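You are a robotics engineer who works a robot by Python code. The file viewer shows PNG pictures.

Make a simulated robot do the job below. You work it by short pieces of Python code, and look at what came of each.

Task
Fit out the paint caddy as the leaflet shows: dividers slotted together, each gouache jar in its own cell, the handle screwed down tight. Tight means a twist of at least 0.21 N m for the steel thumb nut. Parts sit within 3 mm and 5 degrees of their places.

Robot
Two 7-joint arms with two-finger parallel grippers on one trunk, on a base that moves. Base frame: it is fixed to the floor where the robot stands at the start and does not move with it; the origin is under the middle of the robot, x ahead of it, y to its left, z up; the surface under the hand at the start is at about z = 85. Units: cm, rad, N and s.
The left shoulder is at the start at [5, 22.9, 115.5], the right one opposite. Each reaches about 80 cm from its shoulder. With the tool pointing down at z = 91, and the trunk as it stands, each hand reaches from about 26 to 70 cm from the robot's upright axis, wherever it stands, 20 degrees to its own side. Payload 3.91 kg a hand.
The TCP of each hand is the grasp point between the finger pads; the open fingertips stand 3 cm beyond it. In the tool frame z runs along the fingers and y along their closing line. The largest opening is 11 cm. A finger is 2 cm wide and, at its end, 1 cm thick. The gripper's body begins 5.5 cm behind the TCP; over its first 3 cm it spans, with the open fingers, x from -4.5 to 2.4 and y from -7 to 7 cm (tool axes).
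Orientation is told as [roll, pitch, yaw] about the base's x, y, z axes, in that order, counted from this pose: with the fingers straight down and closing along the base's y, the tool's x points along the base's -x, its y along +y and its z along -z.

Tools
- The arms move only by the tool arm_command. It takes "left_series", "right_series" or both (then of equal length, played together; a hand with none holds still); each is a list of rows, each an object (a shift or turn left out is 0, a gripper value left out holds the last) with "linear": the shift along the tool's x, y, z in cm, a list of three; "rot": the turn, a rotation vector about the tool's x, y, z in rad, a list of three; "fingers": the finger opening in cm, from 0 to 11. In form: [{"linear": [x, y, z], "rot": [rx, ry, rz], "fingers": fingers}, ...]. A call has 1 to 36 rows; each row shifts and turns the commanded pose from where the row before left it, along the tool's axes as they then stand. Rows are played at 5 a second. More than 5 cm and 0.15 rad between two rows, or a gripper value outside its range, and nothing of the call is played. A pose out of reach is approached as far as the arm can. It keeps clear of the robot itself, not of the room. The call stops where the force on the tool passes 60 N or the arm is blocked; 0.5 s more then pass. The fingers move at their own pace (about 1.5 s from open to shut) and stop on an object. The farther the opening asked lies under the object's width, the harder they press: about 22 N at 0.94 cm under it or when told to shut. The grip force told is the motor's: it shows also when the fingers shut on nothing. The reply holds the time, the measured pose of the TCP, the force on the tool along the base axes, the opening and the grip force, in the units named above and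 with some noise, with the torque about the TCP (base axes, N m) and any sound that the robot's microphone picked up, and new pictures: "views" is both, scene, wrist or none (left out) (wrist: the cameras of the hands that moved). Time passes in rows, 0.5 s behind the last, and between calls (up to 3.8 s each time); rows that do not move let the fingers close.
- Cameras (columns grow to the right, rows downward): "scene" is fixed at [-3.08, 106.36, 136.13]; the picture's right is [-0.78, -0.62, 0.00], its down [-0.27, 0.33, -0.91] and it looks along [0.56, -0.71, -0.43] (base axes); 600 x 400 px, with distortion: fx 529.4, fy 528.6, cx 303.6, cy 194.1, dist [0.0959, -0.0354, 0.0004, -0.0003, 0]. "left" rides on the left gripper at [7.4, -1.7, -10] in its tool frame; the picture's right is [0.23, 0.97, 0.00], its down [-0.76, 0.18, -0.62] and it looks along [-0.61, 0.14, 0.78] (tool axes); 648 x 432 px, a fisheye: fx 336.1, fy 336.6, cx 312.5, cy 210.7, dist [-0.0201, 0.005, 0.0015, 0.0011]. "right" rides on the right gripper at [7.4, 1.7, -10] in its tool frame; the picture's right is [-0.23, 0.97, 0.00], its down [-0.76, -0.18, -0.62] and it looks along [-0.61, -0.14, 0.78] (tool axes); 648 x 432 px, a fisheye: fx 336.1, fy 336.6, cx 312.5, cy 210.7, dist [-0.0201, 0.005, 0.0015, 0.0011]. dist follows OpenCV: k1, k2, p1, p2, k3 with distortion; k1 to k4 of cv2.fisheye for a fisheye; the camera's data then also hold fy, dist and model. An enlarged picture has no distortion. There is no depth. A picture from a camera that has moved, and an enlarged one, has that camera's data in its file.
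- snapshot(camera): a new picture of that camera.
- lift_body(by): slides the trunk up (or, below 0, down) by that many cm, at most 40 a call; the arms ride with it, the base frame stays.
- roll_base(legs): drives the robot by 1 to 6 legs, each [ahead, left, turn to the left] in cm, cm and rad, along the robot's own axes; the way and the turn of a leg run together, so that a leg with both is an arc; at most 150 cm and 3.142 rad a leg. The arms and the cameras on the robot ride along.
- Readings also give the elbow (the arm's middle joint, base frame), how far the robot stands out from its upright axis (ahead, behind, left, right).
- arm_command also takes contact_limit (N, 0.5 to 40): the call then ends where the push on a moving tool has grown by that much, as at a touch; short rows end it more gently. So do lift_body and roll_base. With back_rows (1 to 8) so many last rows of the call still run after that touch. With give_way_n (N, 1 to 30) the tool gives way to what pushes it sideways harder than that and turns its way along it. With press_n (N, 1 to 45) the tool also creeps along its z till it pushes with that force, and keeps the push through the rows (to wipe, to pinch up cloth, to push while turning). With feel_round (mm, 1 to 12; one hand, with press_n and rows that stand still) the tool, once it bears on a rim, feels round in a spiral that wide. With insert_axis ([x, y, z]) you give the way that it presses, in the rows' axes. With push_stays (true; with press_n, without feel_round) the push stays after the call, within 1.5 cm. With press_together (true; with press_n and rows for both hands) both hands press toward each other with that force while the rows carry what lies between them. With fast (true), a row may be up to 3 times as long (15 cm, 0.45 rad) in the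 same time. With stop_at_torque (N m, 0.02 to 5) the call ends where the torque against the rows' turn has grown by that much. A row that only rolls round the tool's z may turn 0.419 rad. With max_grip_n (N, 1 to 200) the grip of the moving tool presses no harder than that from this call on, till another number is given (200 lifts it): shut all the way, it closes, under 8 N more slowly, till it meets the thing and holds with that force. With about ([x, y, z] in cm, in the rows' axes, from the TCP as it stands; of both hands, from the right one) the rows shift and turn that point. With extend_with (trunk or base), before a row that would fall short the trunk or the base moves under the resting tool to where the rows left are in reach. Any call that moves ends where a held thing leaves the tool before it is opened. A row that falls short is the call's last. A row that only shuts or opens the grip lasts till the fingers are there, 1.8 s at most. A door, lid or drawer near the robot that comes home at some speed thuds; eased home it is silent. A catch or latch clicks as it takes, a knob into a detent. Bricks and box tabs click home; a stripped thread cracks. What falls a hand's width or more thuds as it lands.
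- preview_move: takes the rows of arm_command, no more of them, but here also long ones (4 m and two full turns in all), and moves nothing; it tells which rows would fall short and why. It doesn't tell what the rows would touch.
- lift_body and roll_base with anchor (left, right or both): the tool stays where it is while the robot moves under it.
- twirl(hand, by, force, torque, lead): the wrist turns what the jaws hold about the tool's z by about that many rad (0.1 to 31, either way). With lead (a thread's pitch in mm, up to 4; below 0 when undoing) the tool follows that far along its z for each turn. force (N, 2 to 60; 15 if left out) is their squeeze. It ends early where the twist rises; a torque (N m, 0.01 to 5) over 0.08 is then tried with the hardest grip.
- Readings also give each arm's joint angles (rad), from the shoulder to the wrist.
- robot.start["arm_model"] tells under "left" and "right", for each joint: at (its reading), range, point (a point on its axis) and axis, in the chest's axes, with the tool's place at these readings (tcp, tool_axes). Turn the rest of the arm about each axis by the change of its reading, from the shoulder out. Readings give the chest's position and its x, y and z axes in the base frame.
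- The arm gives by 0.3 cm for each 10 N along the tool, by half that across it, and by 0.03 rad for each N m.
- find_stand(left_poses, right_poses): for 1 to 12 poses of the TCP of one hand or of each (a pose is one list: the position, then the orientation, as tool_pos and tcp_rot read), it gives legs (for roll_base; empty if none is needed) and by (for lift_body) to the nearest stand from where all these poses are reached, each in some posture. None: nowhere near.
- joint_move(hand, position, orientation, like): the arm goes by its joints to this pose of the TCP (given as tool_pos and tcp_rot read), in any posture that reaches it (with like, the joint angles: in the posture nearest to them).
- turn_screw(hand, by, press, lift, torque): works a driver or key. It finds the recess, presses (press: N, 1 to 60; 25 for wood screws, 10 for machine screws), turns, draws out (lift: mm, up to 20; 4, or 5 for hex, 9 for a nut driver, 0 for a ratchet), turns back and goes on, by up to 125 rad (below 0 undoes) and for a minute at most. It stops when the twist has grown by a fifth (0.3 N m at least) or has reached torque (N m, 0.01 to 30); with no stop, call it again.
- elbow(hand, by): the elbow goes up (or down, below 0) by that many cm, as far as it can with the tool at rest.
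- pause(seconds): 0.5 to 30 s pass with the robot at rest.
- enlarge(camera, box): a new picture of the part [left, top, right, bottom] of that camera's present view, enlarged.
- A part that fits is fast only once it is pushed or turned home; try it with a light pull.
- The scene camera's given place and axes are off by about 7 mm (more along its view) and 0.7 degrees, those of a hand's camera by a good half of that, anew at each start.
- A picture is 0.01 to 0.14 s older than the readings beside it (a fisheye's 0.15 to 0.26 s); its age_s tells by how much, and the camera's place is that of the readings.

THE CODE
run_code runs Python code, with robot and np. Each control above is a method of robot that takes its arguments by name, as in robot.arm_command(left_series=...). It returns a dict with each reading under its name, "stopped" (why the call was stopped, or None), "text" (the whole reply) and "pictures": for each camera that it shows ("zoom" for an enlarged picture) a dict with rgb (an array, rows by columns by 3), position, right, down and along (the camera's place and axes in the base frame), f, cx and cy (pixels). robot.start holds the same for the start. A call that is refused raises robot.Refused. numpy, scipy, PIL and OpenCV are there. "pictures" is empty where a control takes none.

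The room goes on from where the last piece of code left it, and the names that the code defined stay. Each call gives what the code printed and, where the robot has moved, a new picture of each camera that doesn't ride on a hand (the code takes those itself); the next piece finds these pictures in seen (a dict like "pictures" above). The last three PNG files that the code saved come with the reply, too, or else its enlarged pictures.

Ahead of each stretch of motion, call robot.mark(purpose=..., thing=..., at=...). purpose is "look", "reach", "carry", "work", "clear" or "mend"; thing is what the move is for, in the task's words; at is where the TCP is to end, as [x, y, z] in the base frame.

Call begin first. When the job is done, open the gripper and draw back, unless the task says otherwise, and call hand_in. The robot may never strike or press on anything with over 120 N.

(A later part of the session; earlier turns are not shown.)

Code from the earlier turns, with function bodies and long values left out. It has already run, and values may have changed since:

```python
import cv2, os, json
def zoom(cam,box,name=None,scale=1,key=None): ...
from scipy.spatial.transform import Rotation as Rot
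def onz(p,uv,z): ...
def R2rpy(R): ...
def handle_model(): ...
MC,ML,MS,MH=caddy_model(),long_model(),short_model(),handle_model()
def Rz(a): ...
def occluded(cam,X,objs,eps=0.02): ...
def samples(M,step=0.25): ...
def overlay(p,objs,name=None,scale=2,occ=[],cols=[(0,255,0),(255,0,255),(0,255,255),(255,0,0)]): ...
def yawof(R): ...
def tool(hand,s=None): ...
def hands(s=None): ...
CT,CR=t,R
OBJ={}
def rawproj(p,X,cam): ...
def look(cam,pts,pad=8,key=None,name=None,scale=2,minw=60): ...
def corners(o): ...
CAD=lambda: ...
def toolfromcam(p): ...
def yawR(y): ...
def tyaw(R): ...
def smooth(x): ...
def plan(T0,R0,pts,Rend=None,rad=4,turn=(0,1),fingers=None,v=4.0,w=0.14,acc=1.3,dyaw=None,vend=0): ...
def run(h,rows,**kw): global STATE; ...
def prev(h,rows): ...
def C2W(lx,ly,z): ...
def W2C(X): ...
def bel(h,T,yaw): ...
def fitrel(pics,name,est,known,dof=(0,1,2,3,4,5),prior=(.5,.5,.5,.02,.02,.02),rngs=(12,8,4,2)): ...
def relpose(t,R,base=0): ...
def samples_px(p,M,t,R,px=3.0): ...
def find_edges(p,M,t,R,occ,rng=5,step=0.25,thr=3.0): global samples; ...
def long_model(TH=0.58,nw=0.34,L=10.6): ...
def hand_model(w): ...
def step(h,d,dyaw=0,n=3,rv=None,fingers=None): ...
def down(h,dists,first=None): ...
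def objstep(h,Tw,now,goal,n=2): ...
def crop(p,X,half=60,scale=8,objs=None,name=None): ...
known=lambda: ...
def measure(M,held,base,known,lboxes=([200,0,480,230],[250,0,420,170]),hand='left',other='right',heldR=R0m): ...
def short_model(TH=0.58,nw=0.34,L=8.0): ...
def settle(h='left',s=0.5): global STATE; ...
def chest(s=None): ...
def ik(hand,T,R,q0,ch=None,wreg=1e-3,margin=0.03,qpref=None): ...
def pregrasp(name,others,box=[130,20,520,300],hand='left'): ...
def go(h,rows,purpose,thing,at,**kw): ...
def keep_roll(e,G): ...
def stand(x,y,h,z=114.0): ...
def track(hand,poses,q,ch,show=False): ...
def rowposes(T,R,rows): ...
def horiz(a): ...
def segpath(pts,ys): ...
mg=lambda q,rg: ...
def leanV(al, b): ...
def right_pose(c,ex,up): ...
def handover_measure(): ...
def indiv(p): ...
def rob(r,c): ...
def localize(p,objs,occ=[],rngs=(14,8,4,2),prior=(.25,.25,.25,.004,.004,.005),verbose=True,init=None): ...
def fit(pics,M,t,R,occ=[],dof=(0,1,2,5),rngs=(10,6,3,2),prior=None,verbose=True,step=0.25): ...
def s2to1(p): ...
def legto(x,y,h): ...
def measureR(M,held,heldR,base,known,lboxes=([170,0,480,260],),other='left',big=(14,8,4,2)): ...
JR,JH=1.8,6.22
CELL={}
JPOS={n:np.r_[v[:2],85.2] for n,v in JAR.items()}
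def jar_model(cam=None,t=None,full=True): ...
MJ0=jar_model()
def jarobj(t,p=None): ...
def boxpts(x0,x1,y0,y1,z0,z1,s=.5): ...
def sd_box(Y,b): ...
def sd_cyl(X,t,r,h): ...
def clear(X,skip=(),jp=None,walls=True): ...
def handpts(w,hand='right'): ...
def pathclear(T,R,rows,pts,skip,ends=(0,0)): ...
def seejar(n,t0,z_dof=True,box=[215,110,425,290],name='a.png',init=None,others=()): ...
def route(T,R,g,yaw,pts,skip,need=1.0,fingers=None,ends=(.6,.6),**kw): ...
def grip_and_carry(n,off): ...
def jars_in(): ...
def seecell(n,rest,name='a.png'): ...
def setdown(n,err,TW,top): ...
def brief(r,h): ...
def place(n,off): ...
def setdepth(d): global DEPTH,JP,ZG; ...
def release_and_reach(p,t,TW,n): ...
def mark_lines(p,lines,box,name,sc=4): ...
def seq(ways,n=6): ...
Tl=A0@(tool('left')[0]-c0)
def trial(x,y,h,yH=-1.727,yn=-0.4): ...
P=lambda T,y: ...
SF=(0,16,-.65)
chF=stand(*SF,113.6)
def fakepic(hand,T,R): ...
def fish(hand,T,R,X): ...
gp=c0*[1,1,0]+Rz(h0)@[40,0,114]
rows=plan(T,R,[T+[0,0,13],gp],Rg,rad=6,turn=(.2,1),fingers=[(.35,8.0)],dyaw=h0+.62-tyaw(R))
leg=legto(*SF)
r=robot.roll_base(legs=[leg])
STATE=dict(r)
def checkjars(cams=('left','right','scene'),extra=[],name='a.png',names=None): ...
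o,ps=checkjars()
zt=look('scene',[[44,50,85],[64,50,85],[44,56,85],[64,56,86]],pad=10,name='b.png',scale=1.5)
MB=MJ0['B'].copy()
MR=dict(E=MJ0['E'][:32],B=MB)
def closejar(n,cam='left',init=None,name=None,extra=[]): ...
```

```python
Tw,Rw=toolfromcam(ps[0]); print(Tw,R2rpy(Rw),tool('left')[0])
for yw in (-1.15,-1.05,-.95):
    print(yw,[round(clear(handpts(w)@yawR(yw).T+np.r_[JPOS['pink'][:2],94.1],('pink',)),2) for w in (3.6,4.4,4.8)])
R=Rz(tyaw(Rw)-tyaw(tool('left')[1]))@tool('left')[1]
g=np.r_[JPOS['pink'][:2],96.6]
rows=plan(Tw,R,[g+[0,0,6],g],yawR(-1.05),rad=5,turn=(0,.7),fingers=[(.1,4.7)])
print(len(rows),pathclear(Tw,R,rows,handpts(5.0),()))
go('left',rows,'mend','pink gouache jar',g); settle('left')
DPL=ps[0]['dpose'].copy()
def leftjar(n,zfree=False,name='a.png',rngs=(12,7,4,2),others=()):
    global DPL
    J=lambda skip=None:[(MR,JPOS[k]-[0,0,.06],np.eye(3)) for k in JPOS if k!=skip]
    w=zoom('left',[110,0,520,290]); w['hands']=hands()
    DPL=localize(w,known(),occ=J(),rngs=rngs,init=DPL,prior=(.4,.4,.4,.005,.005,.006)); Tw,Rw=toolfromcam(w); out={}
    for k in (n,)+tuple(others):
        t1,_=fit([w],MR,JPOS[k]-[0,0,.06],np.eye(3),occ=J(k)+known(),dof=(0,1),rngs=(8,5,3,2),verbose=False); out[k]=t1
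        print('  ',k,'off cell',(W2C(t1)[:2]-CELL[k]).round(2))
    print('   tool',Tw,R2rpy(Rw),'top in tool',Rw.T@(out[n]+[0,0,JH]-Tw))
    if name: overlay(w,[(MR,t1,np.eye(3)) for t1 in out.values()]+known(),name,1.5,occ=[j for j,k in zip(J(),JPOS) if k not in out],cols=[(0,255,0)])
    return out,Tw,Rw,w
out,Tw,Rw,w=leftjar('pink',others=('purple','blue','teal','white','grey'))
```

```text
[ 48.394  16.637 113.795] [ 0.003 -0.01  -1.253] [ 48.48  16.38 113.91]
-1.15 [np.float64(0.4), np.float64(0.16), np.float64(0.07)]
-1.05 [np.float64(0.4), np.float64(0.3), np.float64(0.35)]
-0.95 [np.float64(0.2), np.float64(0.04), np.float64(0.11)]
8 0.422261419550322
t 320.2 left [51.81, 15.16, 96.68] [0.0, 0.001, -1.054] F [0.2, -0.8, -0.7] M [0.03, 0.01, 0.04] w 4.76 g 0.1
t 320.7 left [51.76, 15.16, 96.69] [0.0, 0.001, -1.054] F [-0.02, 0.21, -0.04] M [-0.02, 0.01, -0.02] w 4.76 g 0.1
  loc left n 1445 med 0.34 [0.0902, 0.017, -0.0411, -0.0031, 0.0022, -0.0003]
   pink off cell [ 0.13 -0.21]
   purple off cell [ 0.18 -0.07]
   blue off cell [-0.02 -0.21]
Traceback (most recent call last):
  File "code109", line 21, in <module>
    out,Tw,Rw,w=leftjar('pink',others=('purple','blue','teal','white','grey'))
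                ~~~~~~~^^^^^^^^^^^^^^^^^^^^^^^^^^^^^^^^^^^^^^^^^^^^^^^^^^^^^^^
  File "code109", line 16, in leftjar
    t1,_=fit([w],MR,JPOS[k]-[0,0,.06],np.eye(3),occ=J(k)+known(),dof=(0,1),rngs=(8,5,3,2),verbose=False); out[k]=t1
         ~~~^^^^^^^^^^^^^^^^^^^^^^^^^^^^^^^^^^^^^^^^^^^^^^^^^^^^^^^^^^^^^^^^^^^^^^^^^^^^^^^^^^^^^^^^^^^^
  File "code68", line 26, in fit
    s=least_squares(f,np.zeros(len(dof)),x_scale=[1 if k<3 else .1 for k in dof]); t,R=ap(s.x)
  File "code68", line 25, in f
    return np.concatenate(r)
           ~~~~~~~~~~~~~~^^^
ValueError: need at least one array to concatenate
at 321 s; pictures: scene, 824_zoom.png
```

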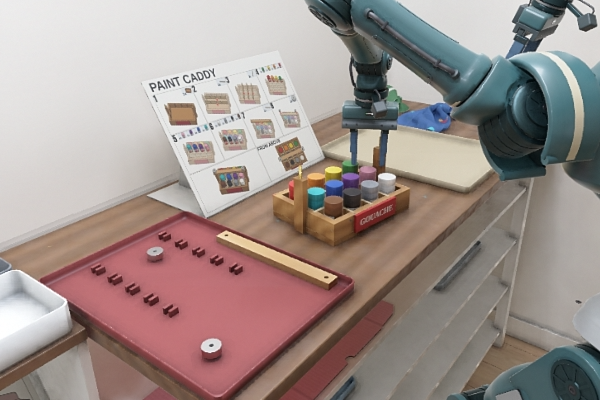

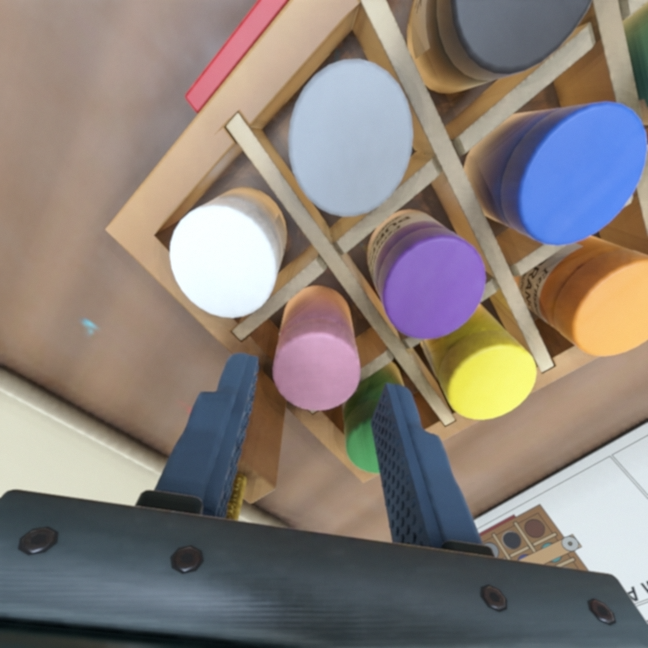

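```python
out,Tw,Rw,w=leftjar('pink',others=('purple','blue','white','grey'),rngs=(5,3,2))
JPOS['pink']=np.r_[out['pink'][:2],86.2]
for yw in (-1.15,-1.1,-1.05,-1.0):
  for dx in (0,.2,.35):
    g=np.r_[JPOS['pink'][:2],94.15]+yawR(yw)@[dx,0,0]
    print(yw,dx,[round(float(clear(handpts(w_)@yawR(yw).T+g,('pink',))),2) for w_ in (3.6,4.2,4.7)])
print('now',clear(handpts(4.76)@Rw.T+Tw))
z=look('right',[C2W(0,-9,92),C2W(0,-12,99),C2W(3,-5,92),C2W(-3,-9,92)],pad=10,name='b.png',scale=1.3)
```

```text
loc left n 1443 med 0.34 [0.0887, 0.0179, -0.0422, -0.0032, 0.0021, -0.0003]
   pink off cell [ 0.13 -0.22]
   purple off cell [ 0.18 -0.07]
   blue off cell [-0.02 -0.21]
   white off cell [ 0.01 -0.12]
   grey off cell [0.06 0.02]
   tool [51.737 15.405 96.722] [-0.005 -0.002 -1.051] top in tool [ 0.012 -0.057  4.362]
-1.15 0 [0.39, 0.21, 0.09]
-1.15 0.2 [0.55, 0.38, 0.27]
-1.15 0.35 [0.51, 0.3, 0.15]
-1.1 0 [0.48, 0.32, 0.22]
-1.1 0.2 [0.64, 0.5, 0.4]
-1.1 0.35 [0.57, 0.39, 0.26]
-1.05 0 [0.42, 0.31, 0.36]
-1.05 0.2 [0.61, 0.51, 0.53]
-1.05 0.35 [0.64, 0.49, 0.39]
-1.0 0 [0.3, 0.2, 0.2]
-1.0 0.2 [0.47, 0.38, 0.38]
-1.0 0.35 [0.59, 0.53, 0.53]
now 0.3656281326371748
at 321 s; pictures: a.png, b.png
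```

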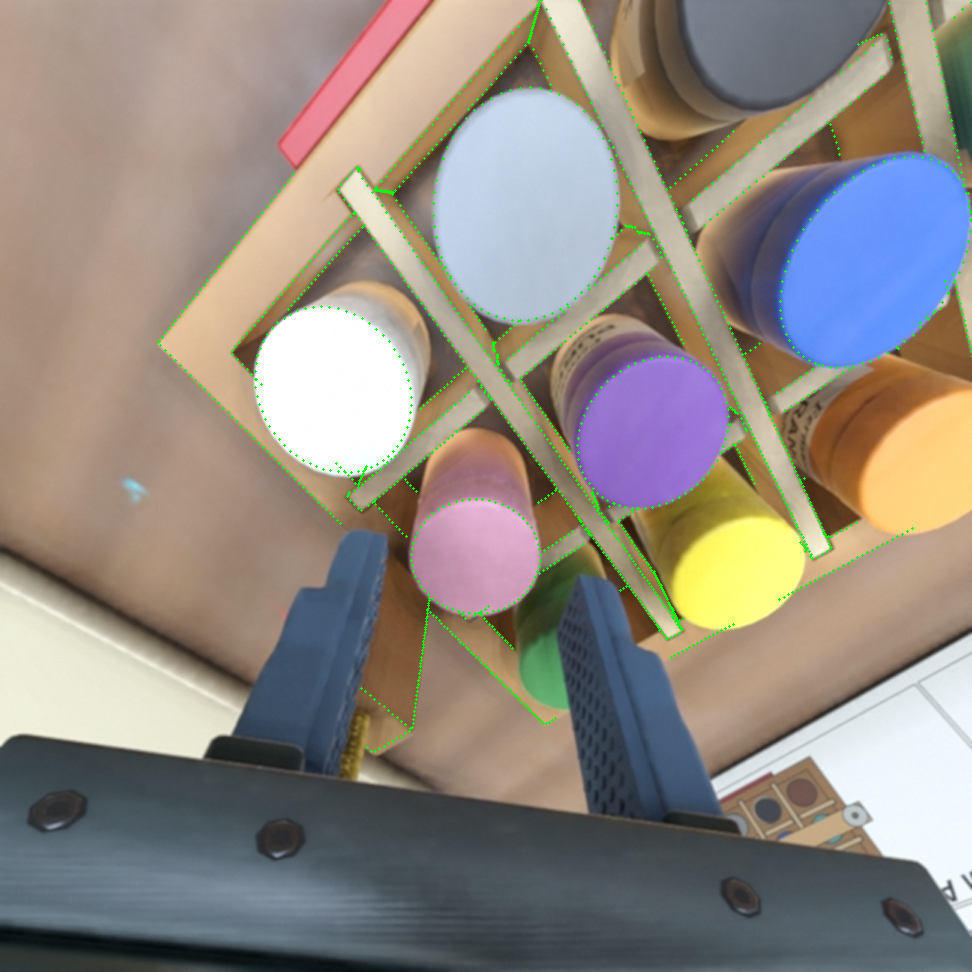

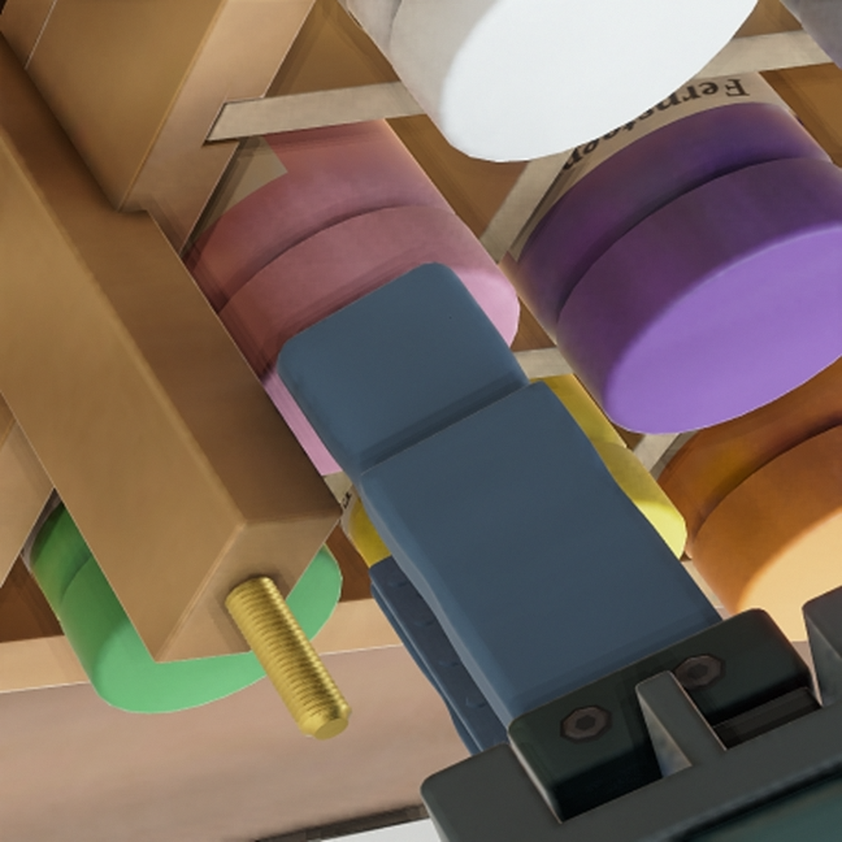

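```python
g=np.r_[JPOS['pink'][:2],94.15]+yawR(-1.05)@[.2,0,0]; d=g-Tw
rows=step('left',np.r_[d[:2],-1.0],n=2); rows=down('left',[(-d[2]-1)/3]*3,rows)
r=go('left',rows,'mend','pink gouache jar',g,contact_limit=3); assert not r['stopped']
settle('left')
out,Tw,Rw,w=leftjar('pink',rngs=(7,4,2))
```

```text
t 322.1 left [51.65, 15.28, 94.17] [0.001, 0.001, -1.054] F [-0.4, 0.2, 0.5] M [0.03, 0.0, -0.01] w 4.76 g 0.1
t 322.6 left [51.65, 15.29, 94.17] [-0.001, 0.001, -1.055] F [-0.08, 0.13, 0.11] M [0.02, -0.03, 0.0] w 4.76 g 0.0
  loc left n 1264 med 0.3 [0.1159, 0.0517, -0.1558, -0.0003, 0.0026, -0.0002]
   pink off cell [ 0.14 -0.21]
   tool [51.534 15.404 94.179] [-0.003  0.001 -1.051] top in tool [-0.105  0.114  1.818]
at 323 s; pictures: scene, a.png
```

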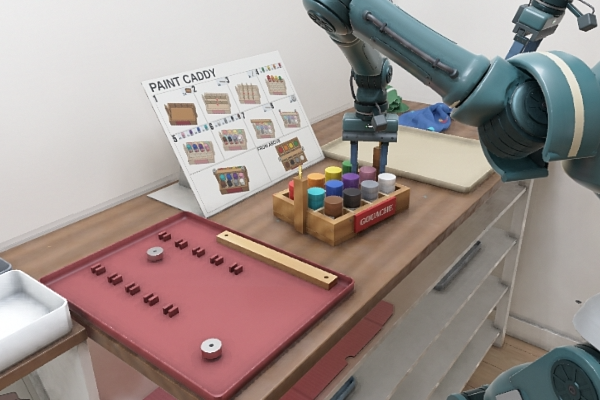

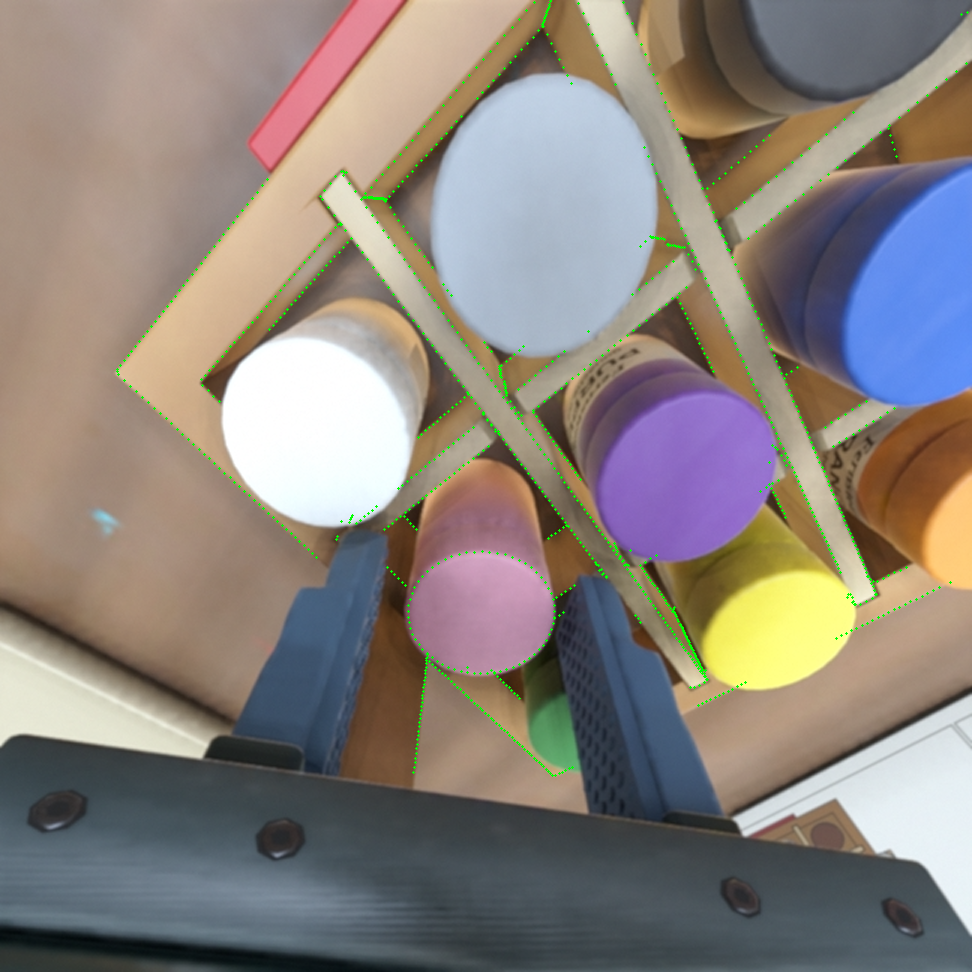

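```python
robot.mark(purpose='mend',thing='pink gouache jar',at=(Tw+CR@[-.14,.21,0]).round(1).tolist())
r=run('left',[{'linear':[0,.09,0],'fingers':4.1},{'fingers':0.0}]); assert 3.2<r['left_width']<3.8
run('left',[{'linear':[.08,0,-.06]},{'linear':[.13,.01,0]},{'linear':[.02,0,.05]}]); settle('left')
out,Tw,Rw,w=leftjar('pink',rngs=(7,4,2))
```

```text
t 323.6 left [51.6, 15.22, 94.22] [-0.001, 0.001, -1.055] F [-0.4, -0.2, 0.0] M [0.01, -0.03, 0.0] w 3.5 g 22.3
t 324.4 left [51.55, 15.51, 94.18] [-0.001, 0.003, -1.055] F [-0.6, 0.3, 3.3] M [0.09, 0.04, 0.03] w 3.5 g 22.1
t 324.9 left [51.56, 15.49, 94.18] [0.0, 0.002, -1.053] F [-0.77, 0.04, 3.04] M [0.05, 0.01, 0.02] w 3.5 g 21.4
  loc left n 1304 med 0.31 [0.104, 0.0468, -0.0372, 0.0004, 0.0032, 0.0015]
   pink off cell [ 0.   -0.02]
   tool [51.511 15.686 94.168] [-0.003  0.003 -1.05 ] top in tool [-0.127  0.008  1.807]
at 325 s; pictures: scene, a.png
```

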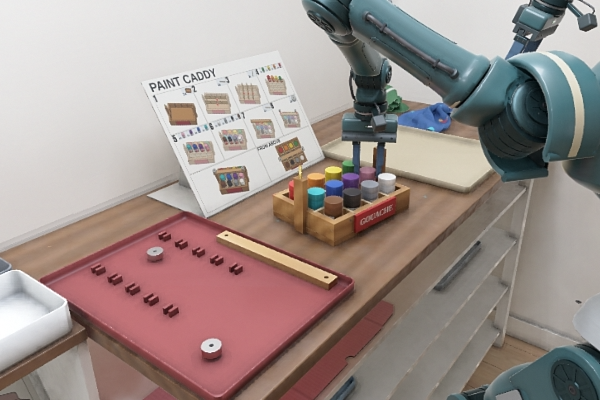

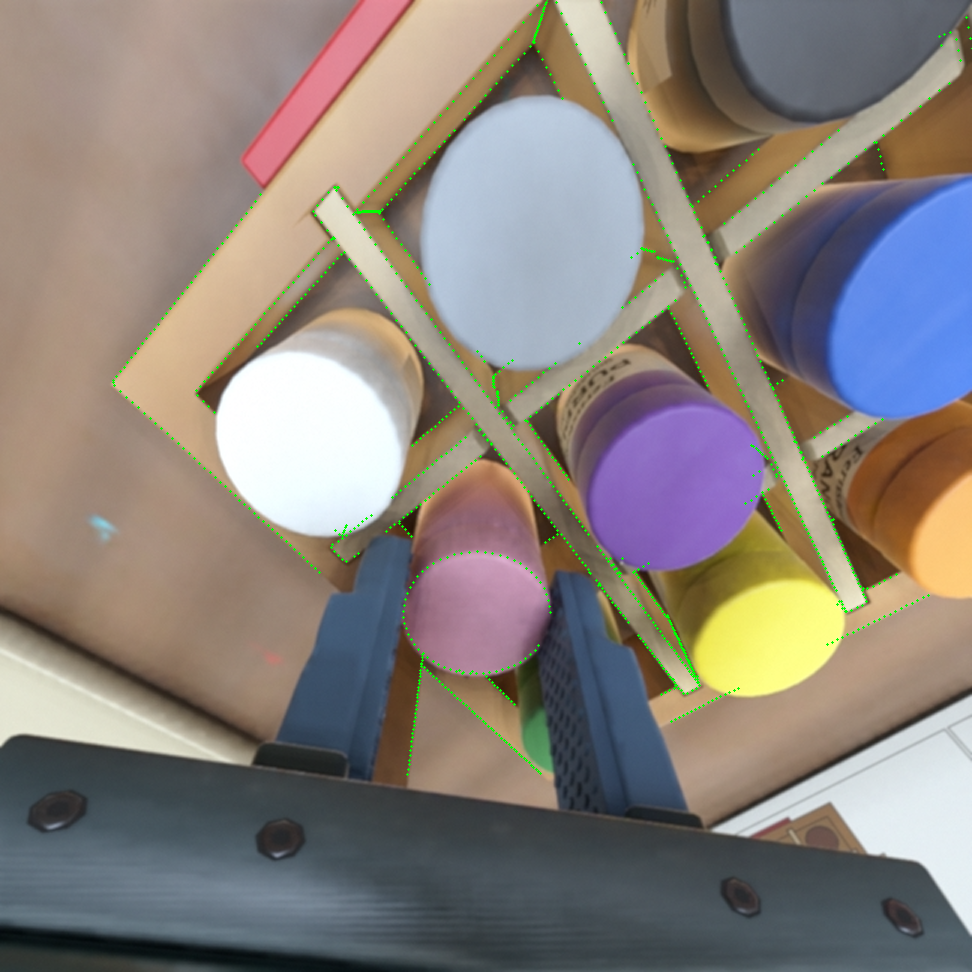

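```python
JPOS['pink']=np.r_[out['pink'][:2],86.2]
print([onz(zt,np.array(uv)/1.5,85.2).round(2).tolist() for uv in ((428,298),(471,273),(390,281),(292,234))])
T,R=Tw,Rz(tyaw(Rw)-tyaw(tool('left')[1]))@tool('left')[1]
gH=np.array([51.4,48.4,90.7])
rows=plan(T,R,[np.r_[T[:2],104],np.r_[gH[:2],104],gH],yawR(.007),rad=[5,9],turn=(.2,.8),fingers=[(.35,3.4)])
c=pathclear(T,R,rows,handpts(4.3),(),(.15,0)); print(len(rows),c); assert c>.6
robot.mark(purpose='clear',thing='pink gouache jar',at=(T+[0,0,4]).round(1).tolist())
run('left',[{'fingers':4.3}])
go('left',rows,'reach','handle',gH); settle('left')
Tw,Rw=pregrasp('H',[],box=[110,0,520,290])
z=look('scene',np.vstack([corners(OBJ['H']),Tw]),pad=10,name='b.png',scale=1.3)
```

```text
[[53.52, 53.83, 85.2], [53.45, 52.4, 85.2], [54.79, 53.87, 85.2], [58.25, 53.87, 85.2]]
17 2.080803081794367
t 325.5 left [51.61, 15.48, 94.0] [0.0, 0.002, -1.053] F [-0.04, 0.19, 1.27] M [-0.02, 0.0, -0.02] w 4.3 g 0.1
t 329.4 left [51.44, 48.11, 90.53] [-0.007, 0.002, 0.0] F [-0.2, -0.1, -0.2] M [-0.01, 0.02, -0.03] w 3.43 g 0.0
t 329.9 left [51.44, 48.1, 90.5] [-0.007, 0.0, 0.0] F [-0.2, -0.29, -0.46] M [0.01, -0.01, -0.02] w 3.43 g 0.1
  loc left n 134 med 0.07 [0.0002, -0.0356, -0.0654, -0.0, 0.0, -0.0007]
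tool in world [51.181 48.256 90.44 ] [-0.008  0.001  0.001]
H in tool [-0.223 -1.401  5.279] yaw diff 0.005542467066240928
at 330 s; pictures: scene, a.png, b.png
```

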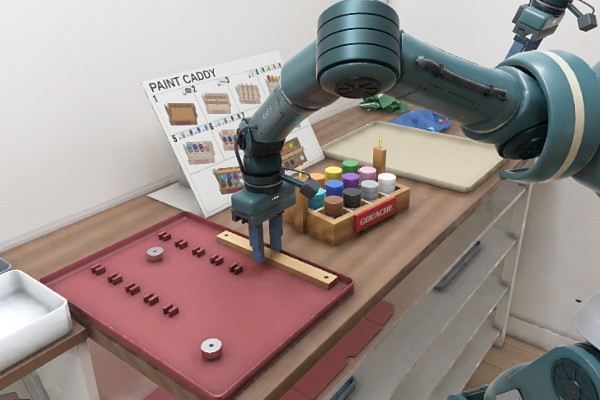

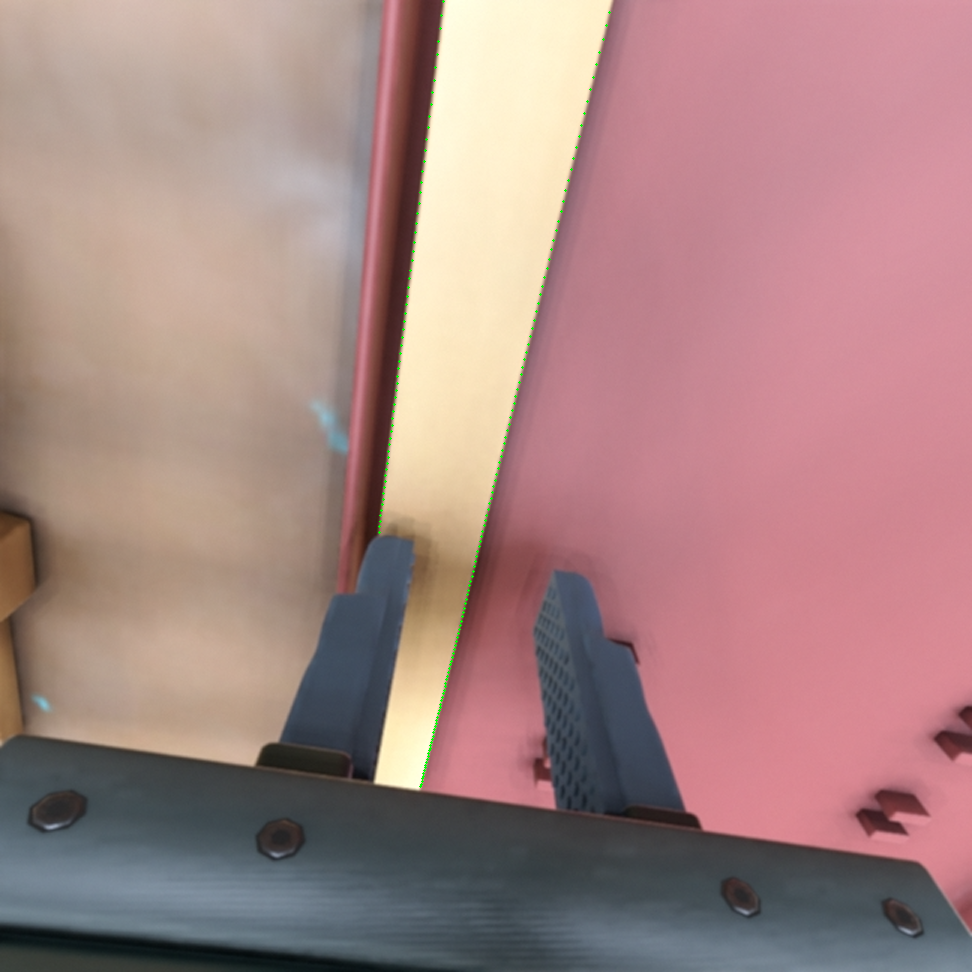

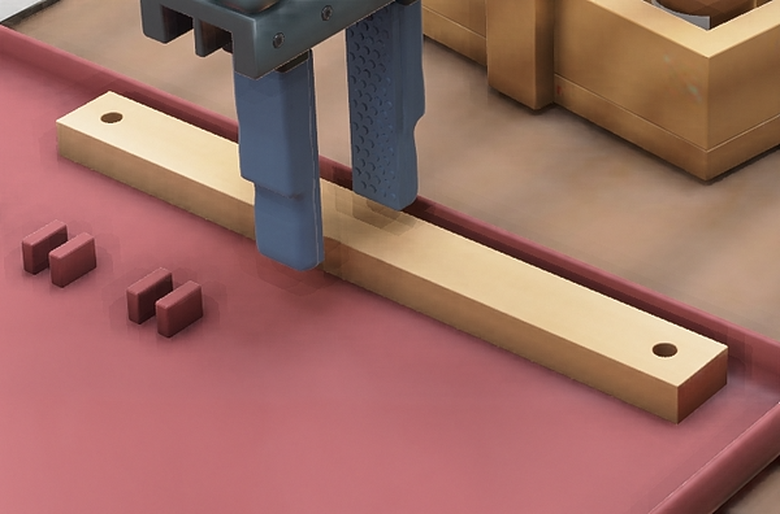

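```python
rows=step('left',[.2,.25,-.35],n=2); rows=down('left',[.12,.1,.1,.1,.1,.1,.1],rows)
r=go('left',rows,'reach','handle',Tw+[.2,.25,-.7],contact_limit=3); assert r['stopped']
Tc=tool('left')[0]
R=tool('left')[1]; rows=[{'linear':(R.T@[0,d,0]).tolist()} for d in (0,0,.15,.3,.35,.35,.2)]
r=go('left',rows,'work','handle',Tw+[.2,1.6,-.7],press_n=4); settle('left')
print(tool('left')[0]-Tc)
def fitH(est,cams=('scene',),dof=(0,1,5),rngs=(12,7,4,2),name='b.png',prior=None):
    ss=[]
    for cam in cams:
        s=look(cam,np.vstack([corners(est),corners(CAD())]),pad=4); localize(s,known(),occ=[est]+[jarobj(JPOS[k]) for k in JPOS],rngs=(6,4,2)); ss.append(s)
    t,R=fit(ss,MH,est[1],est[2],occ=known(),dof=dof,rngs=rngs,prior=prior); print('handle',t,Rot.from_matrix(R).as_rotvec().round(4))
    overlay(ss[0],[(MH,t,R)],name,1.5); return (MH,t,R)
H1=fitH((MH,OBJ['H'][1]+[0,1.25,0],OBJ['H'][2]))
zoom('left',[110,0,520,290],'a.png',1.2);
```

```text
t 331.9 left [51.89, 48.27, 89.81] [-0.007, 0.0, 0.0] F [0.0, -0.2, 0.7] M [-0.02, -0.01, -0.02] w 3.43 g 0.1
   > stopped in row 8 (left hand): the force on the tool changed by as much as was asked; the commanded pose now lies on the row's line, as far along as the tool got
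t 333.8 left [51.81, 49.74, 89.73] [-0.011, 0.001, 0.0] F [0.1, -2.2, 3.5] M [-0.15, 0.02, 0.04] w 3.46 g 1.2
t 334.3 left [51.8, 49.73, 89.73] [-0.009, 0.001, 0.0] F [0.28, -2.18, 2.63] M [-0.13, -0.02, 0.0] w 3.46 g 1.1
[-0.09  1.46 -0.08]
  loc scene n 372 med 0.25 [0.0559, -0.1025, 0.0582, 0.001, 0.0004, -0.0001]
  fit n [261] med 0.28
handle [51.431 47.03  85.172] [0.    0.    0.007]
at 334 s; pictures: scene, b.png, a.png
```

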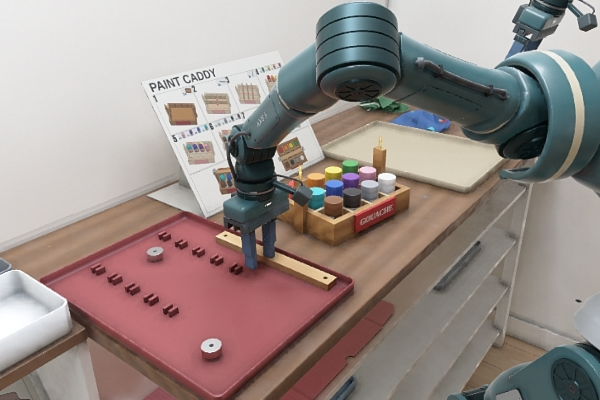

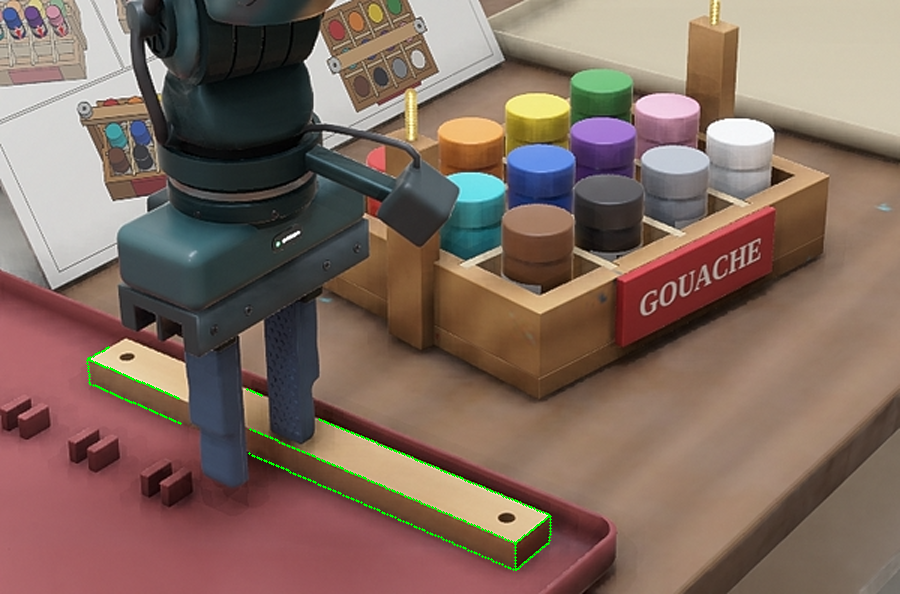

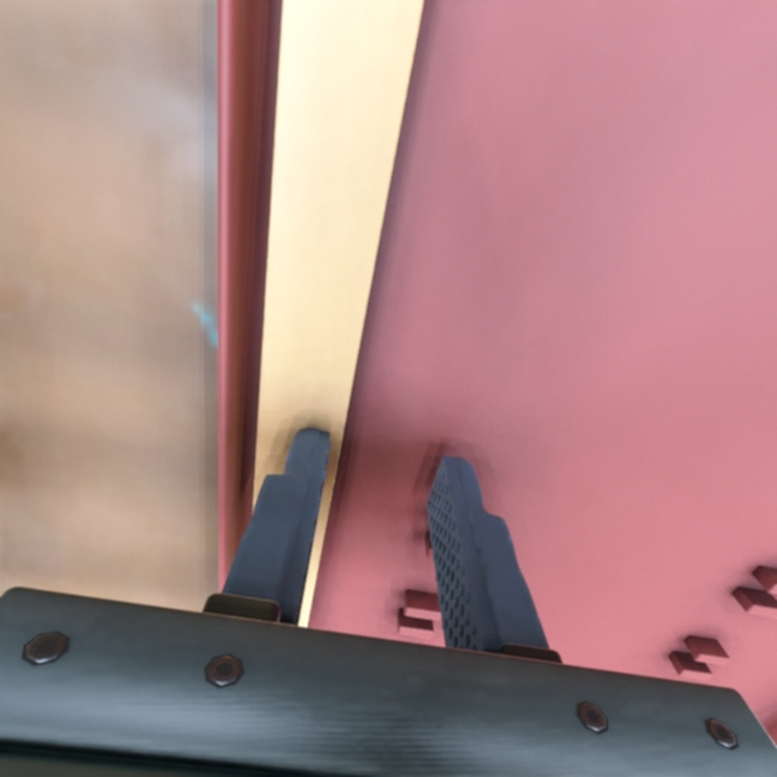

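```python
zt2=zoom('scene',zt['box']); 
a=cv2.cvtColor(zt['rgb'],cv2.COLOR_RGB2GRAY).astype(np.float32); b=cv2.cvtColor(zt2['rgb'],cv2.COLOR_RGB2GRAY).astype(np.float32)
print('clip shift px',cv2.phaseCorrelate(a[10:170,0:235],b[10:170,0:235]))
OBJ['H']=H1
Tw,Rw=pregrasp('H',[],box=[200,90,400,260])
p=zoom('left',[200,90,400,260]); p['hands']=hands(); localize(p,[OBJ['H']],rngs=(8,4,2),prior=(.4,.4,.3,.001,.001,.008))
L=[([44,y,z],[54,y,z],c) for y,z,c in ((44.6,86.62,(0,255,255)),(44.9,86.62,(255,255,0)),(44.9,85.2,(0,0,255)))]
mark_lines(p,L,[0,0,648,648],'a.png',1.5)
z=look('right',[[49,44,86],[54,48,88]],pad=4,name='b.png',scale=1.3)
z=look('scene',[[50,47,86],[53,50,88]],pad=4,name='c.png',scale=1.3,minw=50)
```

```text
clip shift px ((-0.0978597416324618, -0.22846112885461878), 0.5347406492630641)
  loc left n 136 med 0.32 [0.0007, -0.0579, -0.1532, -0.0003, 0.0, -0.001]
tool in world [51.6   49.77  89.743] [-0.012 -0.001  0.004]
H in tool [ 0.185 -2.687  4.602] yaw diff 0.0032213138367949666
  loc left n 136 med 0.33 [0.0008, -0.058, -0.1532, -0.0003, 0.0, -0.001]
at 334 s; pictures: a.png, b.png, c.png
```

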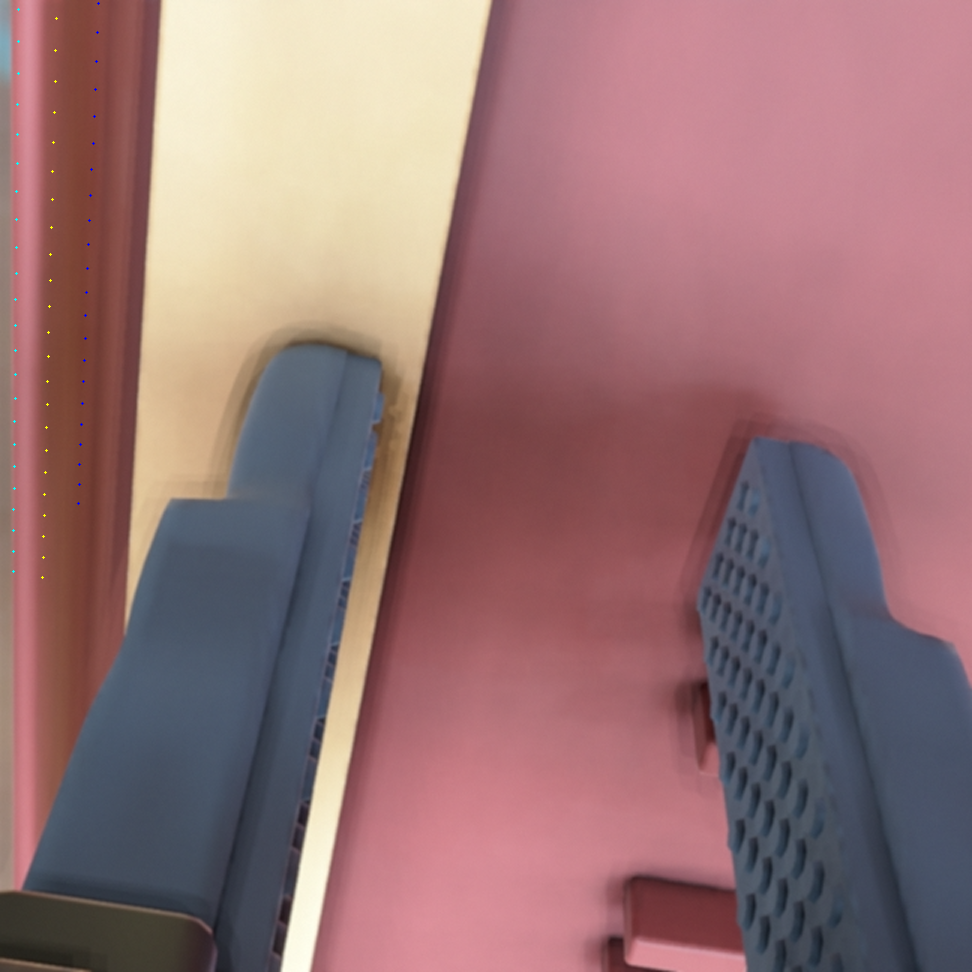

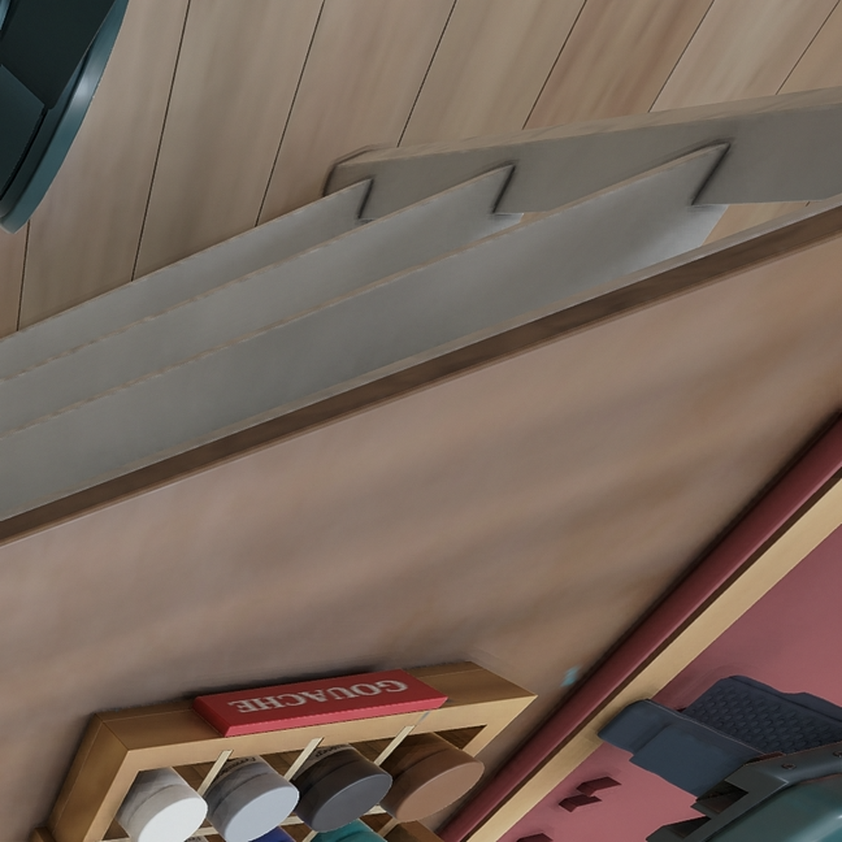

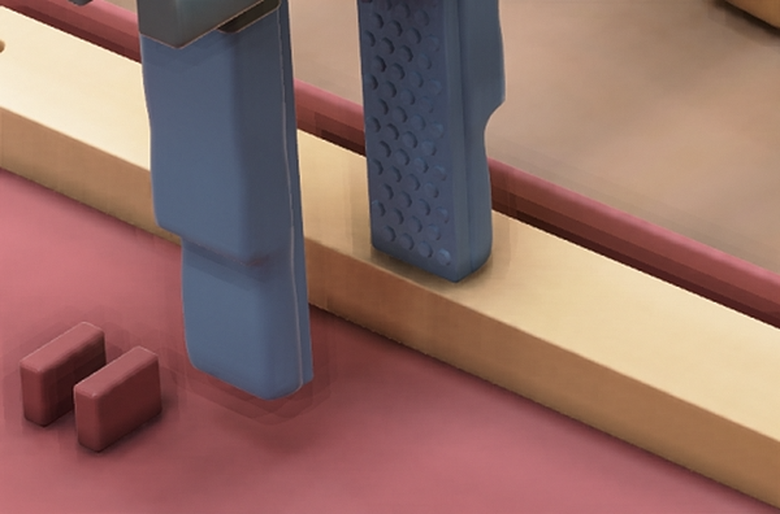

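```python
th=.25; Rt=Rot.from_rotvec([th,0,0]).as_matrix()@yawR(.007); print(Rt[:,2],Rt[:,1])
cp=np.array([0,-1.97,3.18]); edge=OBJ['H'][1]+[0,-1.3,1.4]; gc=edge-Rt@cp; print(gc,clear(handpts(3.4)@Rt.T+gc))
R=Rz(tyaw(Rw)-tyaw(tool('left')[1]))@tool('left')[1]
rows=plan(Tw,R,[Tw+[0,-.1,1.0],gc+[0,0,.55]],Rt,rad=1.0,turn=(.2,1),acc=.8)
print(len(rows),[round(float(min((handpts(3.45)@R_.T+T_)[:,2])),2) for T_,R_ in rowposes(Tw,R,rows)])
go('left',rows,'mend','handle',gc+[0,0,.55]); settle('left')
Tw,Rw=pregrasp('H',[],box=[200,90,400,260]); print('contact point from edge',Tw+Rw@cp-edge)
z=look('scene',[[50,45,86],[53,50,89]],pad=4,name='c.png',scale=1.3,minw=50)
```

```text
[ 0.     0.247 -0.969] [-0.007  0.969  0.247]
[51.417 46.852 90.14 ] 2.39200111724822
6 [87.18, 87.5, 87.34, 87.16, 87.06, 87.01]
t 335.8 left [51.66, 46.77, 90.5] [0.254, -0.003, 0.007] F [0.0, 0.0, -0.2] M [0.03, 0.0, -0.03] w 3.42 g 0.0
t 336.3 left [51.65, 46.81, 90.49] [0.253, -0.003, 0.007] F [0.21, -0.51, 0.14] M [-0.03, -0.02, -0.03] w 3.42 g 0.0
  loc left n 91 med 0.1 [0.0003, -0.033, -0.0273, -0.0001, -0.0, 0.0008]
tool in world [51.371 46.782 90.616] [ 0.252 -0.003  0.011]
H in tool [-0.049 -1.121  5.334] yaw diff -0.00402257638735113
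contact point from edge [-0.038 -0.061  0.473]
at 336 s; pictures: scene, a.png, c.png
```

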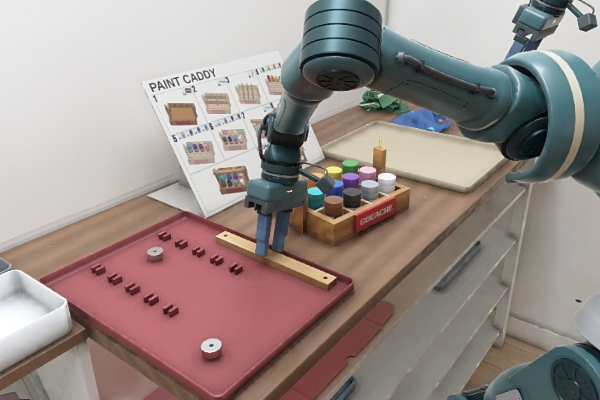

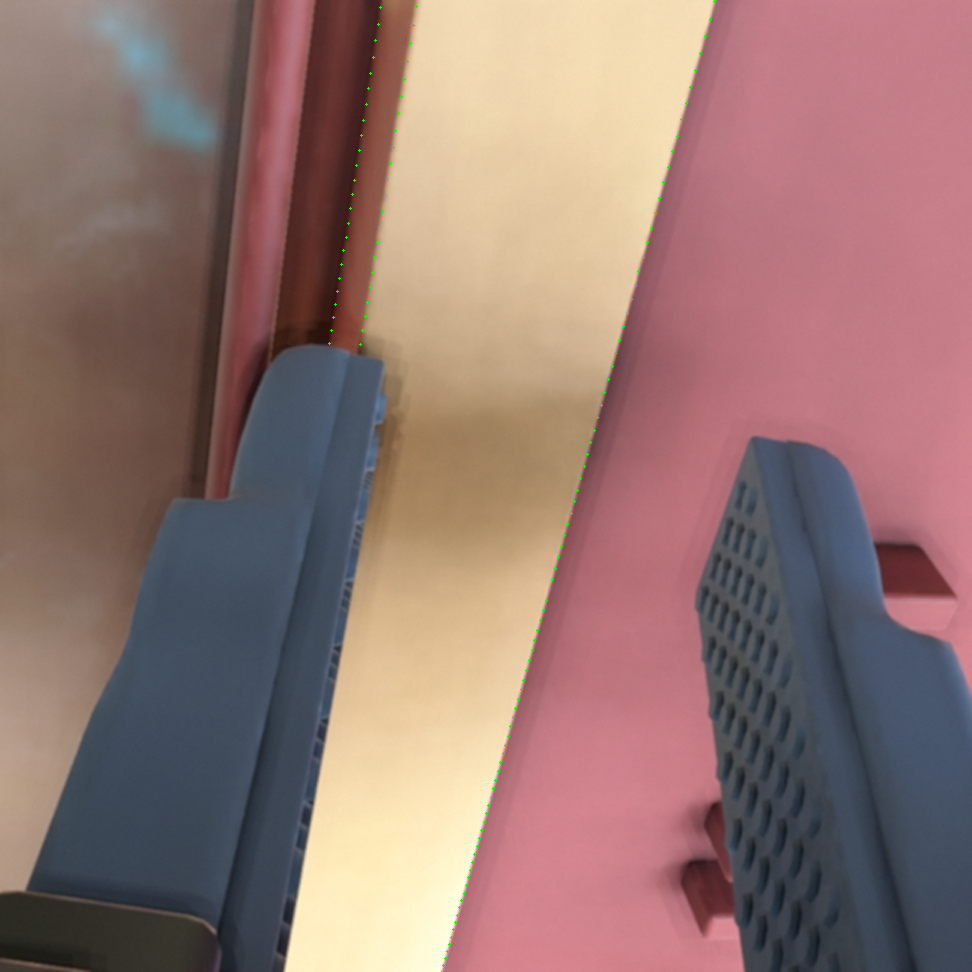

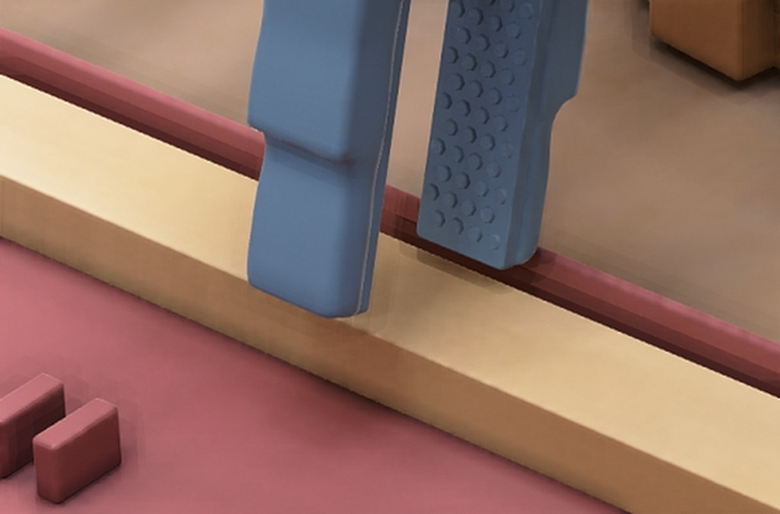

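```python
rows=step('left',[0,.05,-.15],n=1); rows=down('left',[.1,.1,.08,.08,.08,.08,.08],rows)
r=go('left',rows,'reach','handle',gc,contact_limit=3); assert r['stopped']
Tc=tool('left')[0]
R=tool('left')[1]; rows=[{'linear':(R.T@[0,d,0]).tolist()} for d in (0,0,.1,.2,.25,.25,.15)]
r=go('left',rows,'work','handle',gc+[0,.95,0],press_n=6); settle('left')
print(tool('left')[0]-Tc)
H1=fitH((MH,OBJ['H'][1]+[0,.7,0],OBJ['H'][2]))
zoom('left',[200,90,400,260],'a.png',1.2);
```

```text
t 338.1 left [51.64, 46.92, 90.22] [0.253, -0.003, 0.007] F [-0.2, -0.8, -0.8] M [-0.05, 0.01, -0.01] w 3.42 g 0.0
   > stopped in row 6 (left hand): the force on the tool changed by as much as was asked; the commanded pose now lies on the row's line, as far along as the tool got
t 339.7 left [51.69, 47.71, 90.31] [0.249, -0.004, 0.006] F [0.2, -1.7, 5.4] M [-0.15, 0.03, 0.05] w 3.41 g 1.0
t 340.2 left [51.69, 47.71, 90.31] [0.249, -0.004, 0.006] F [-0.33, -2.27, 4.32] M [-0.14, 0.02, 0.01] w 3.41 g 0.3
[0.05 0.79 0.09]
  loc scene n 337 med 0.2 [0.0481, -0.1254, 0.0435, 0.001, 0.0004, 0.0001]
  fit n [322] med 0.16
handle [51.42  47.815 85.172] [0.    0.    0.005]
at 340 s; pictures: scene, b.png, a.png
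```

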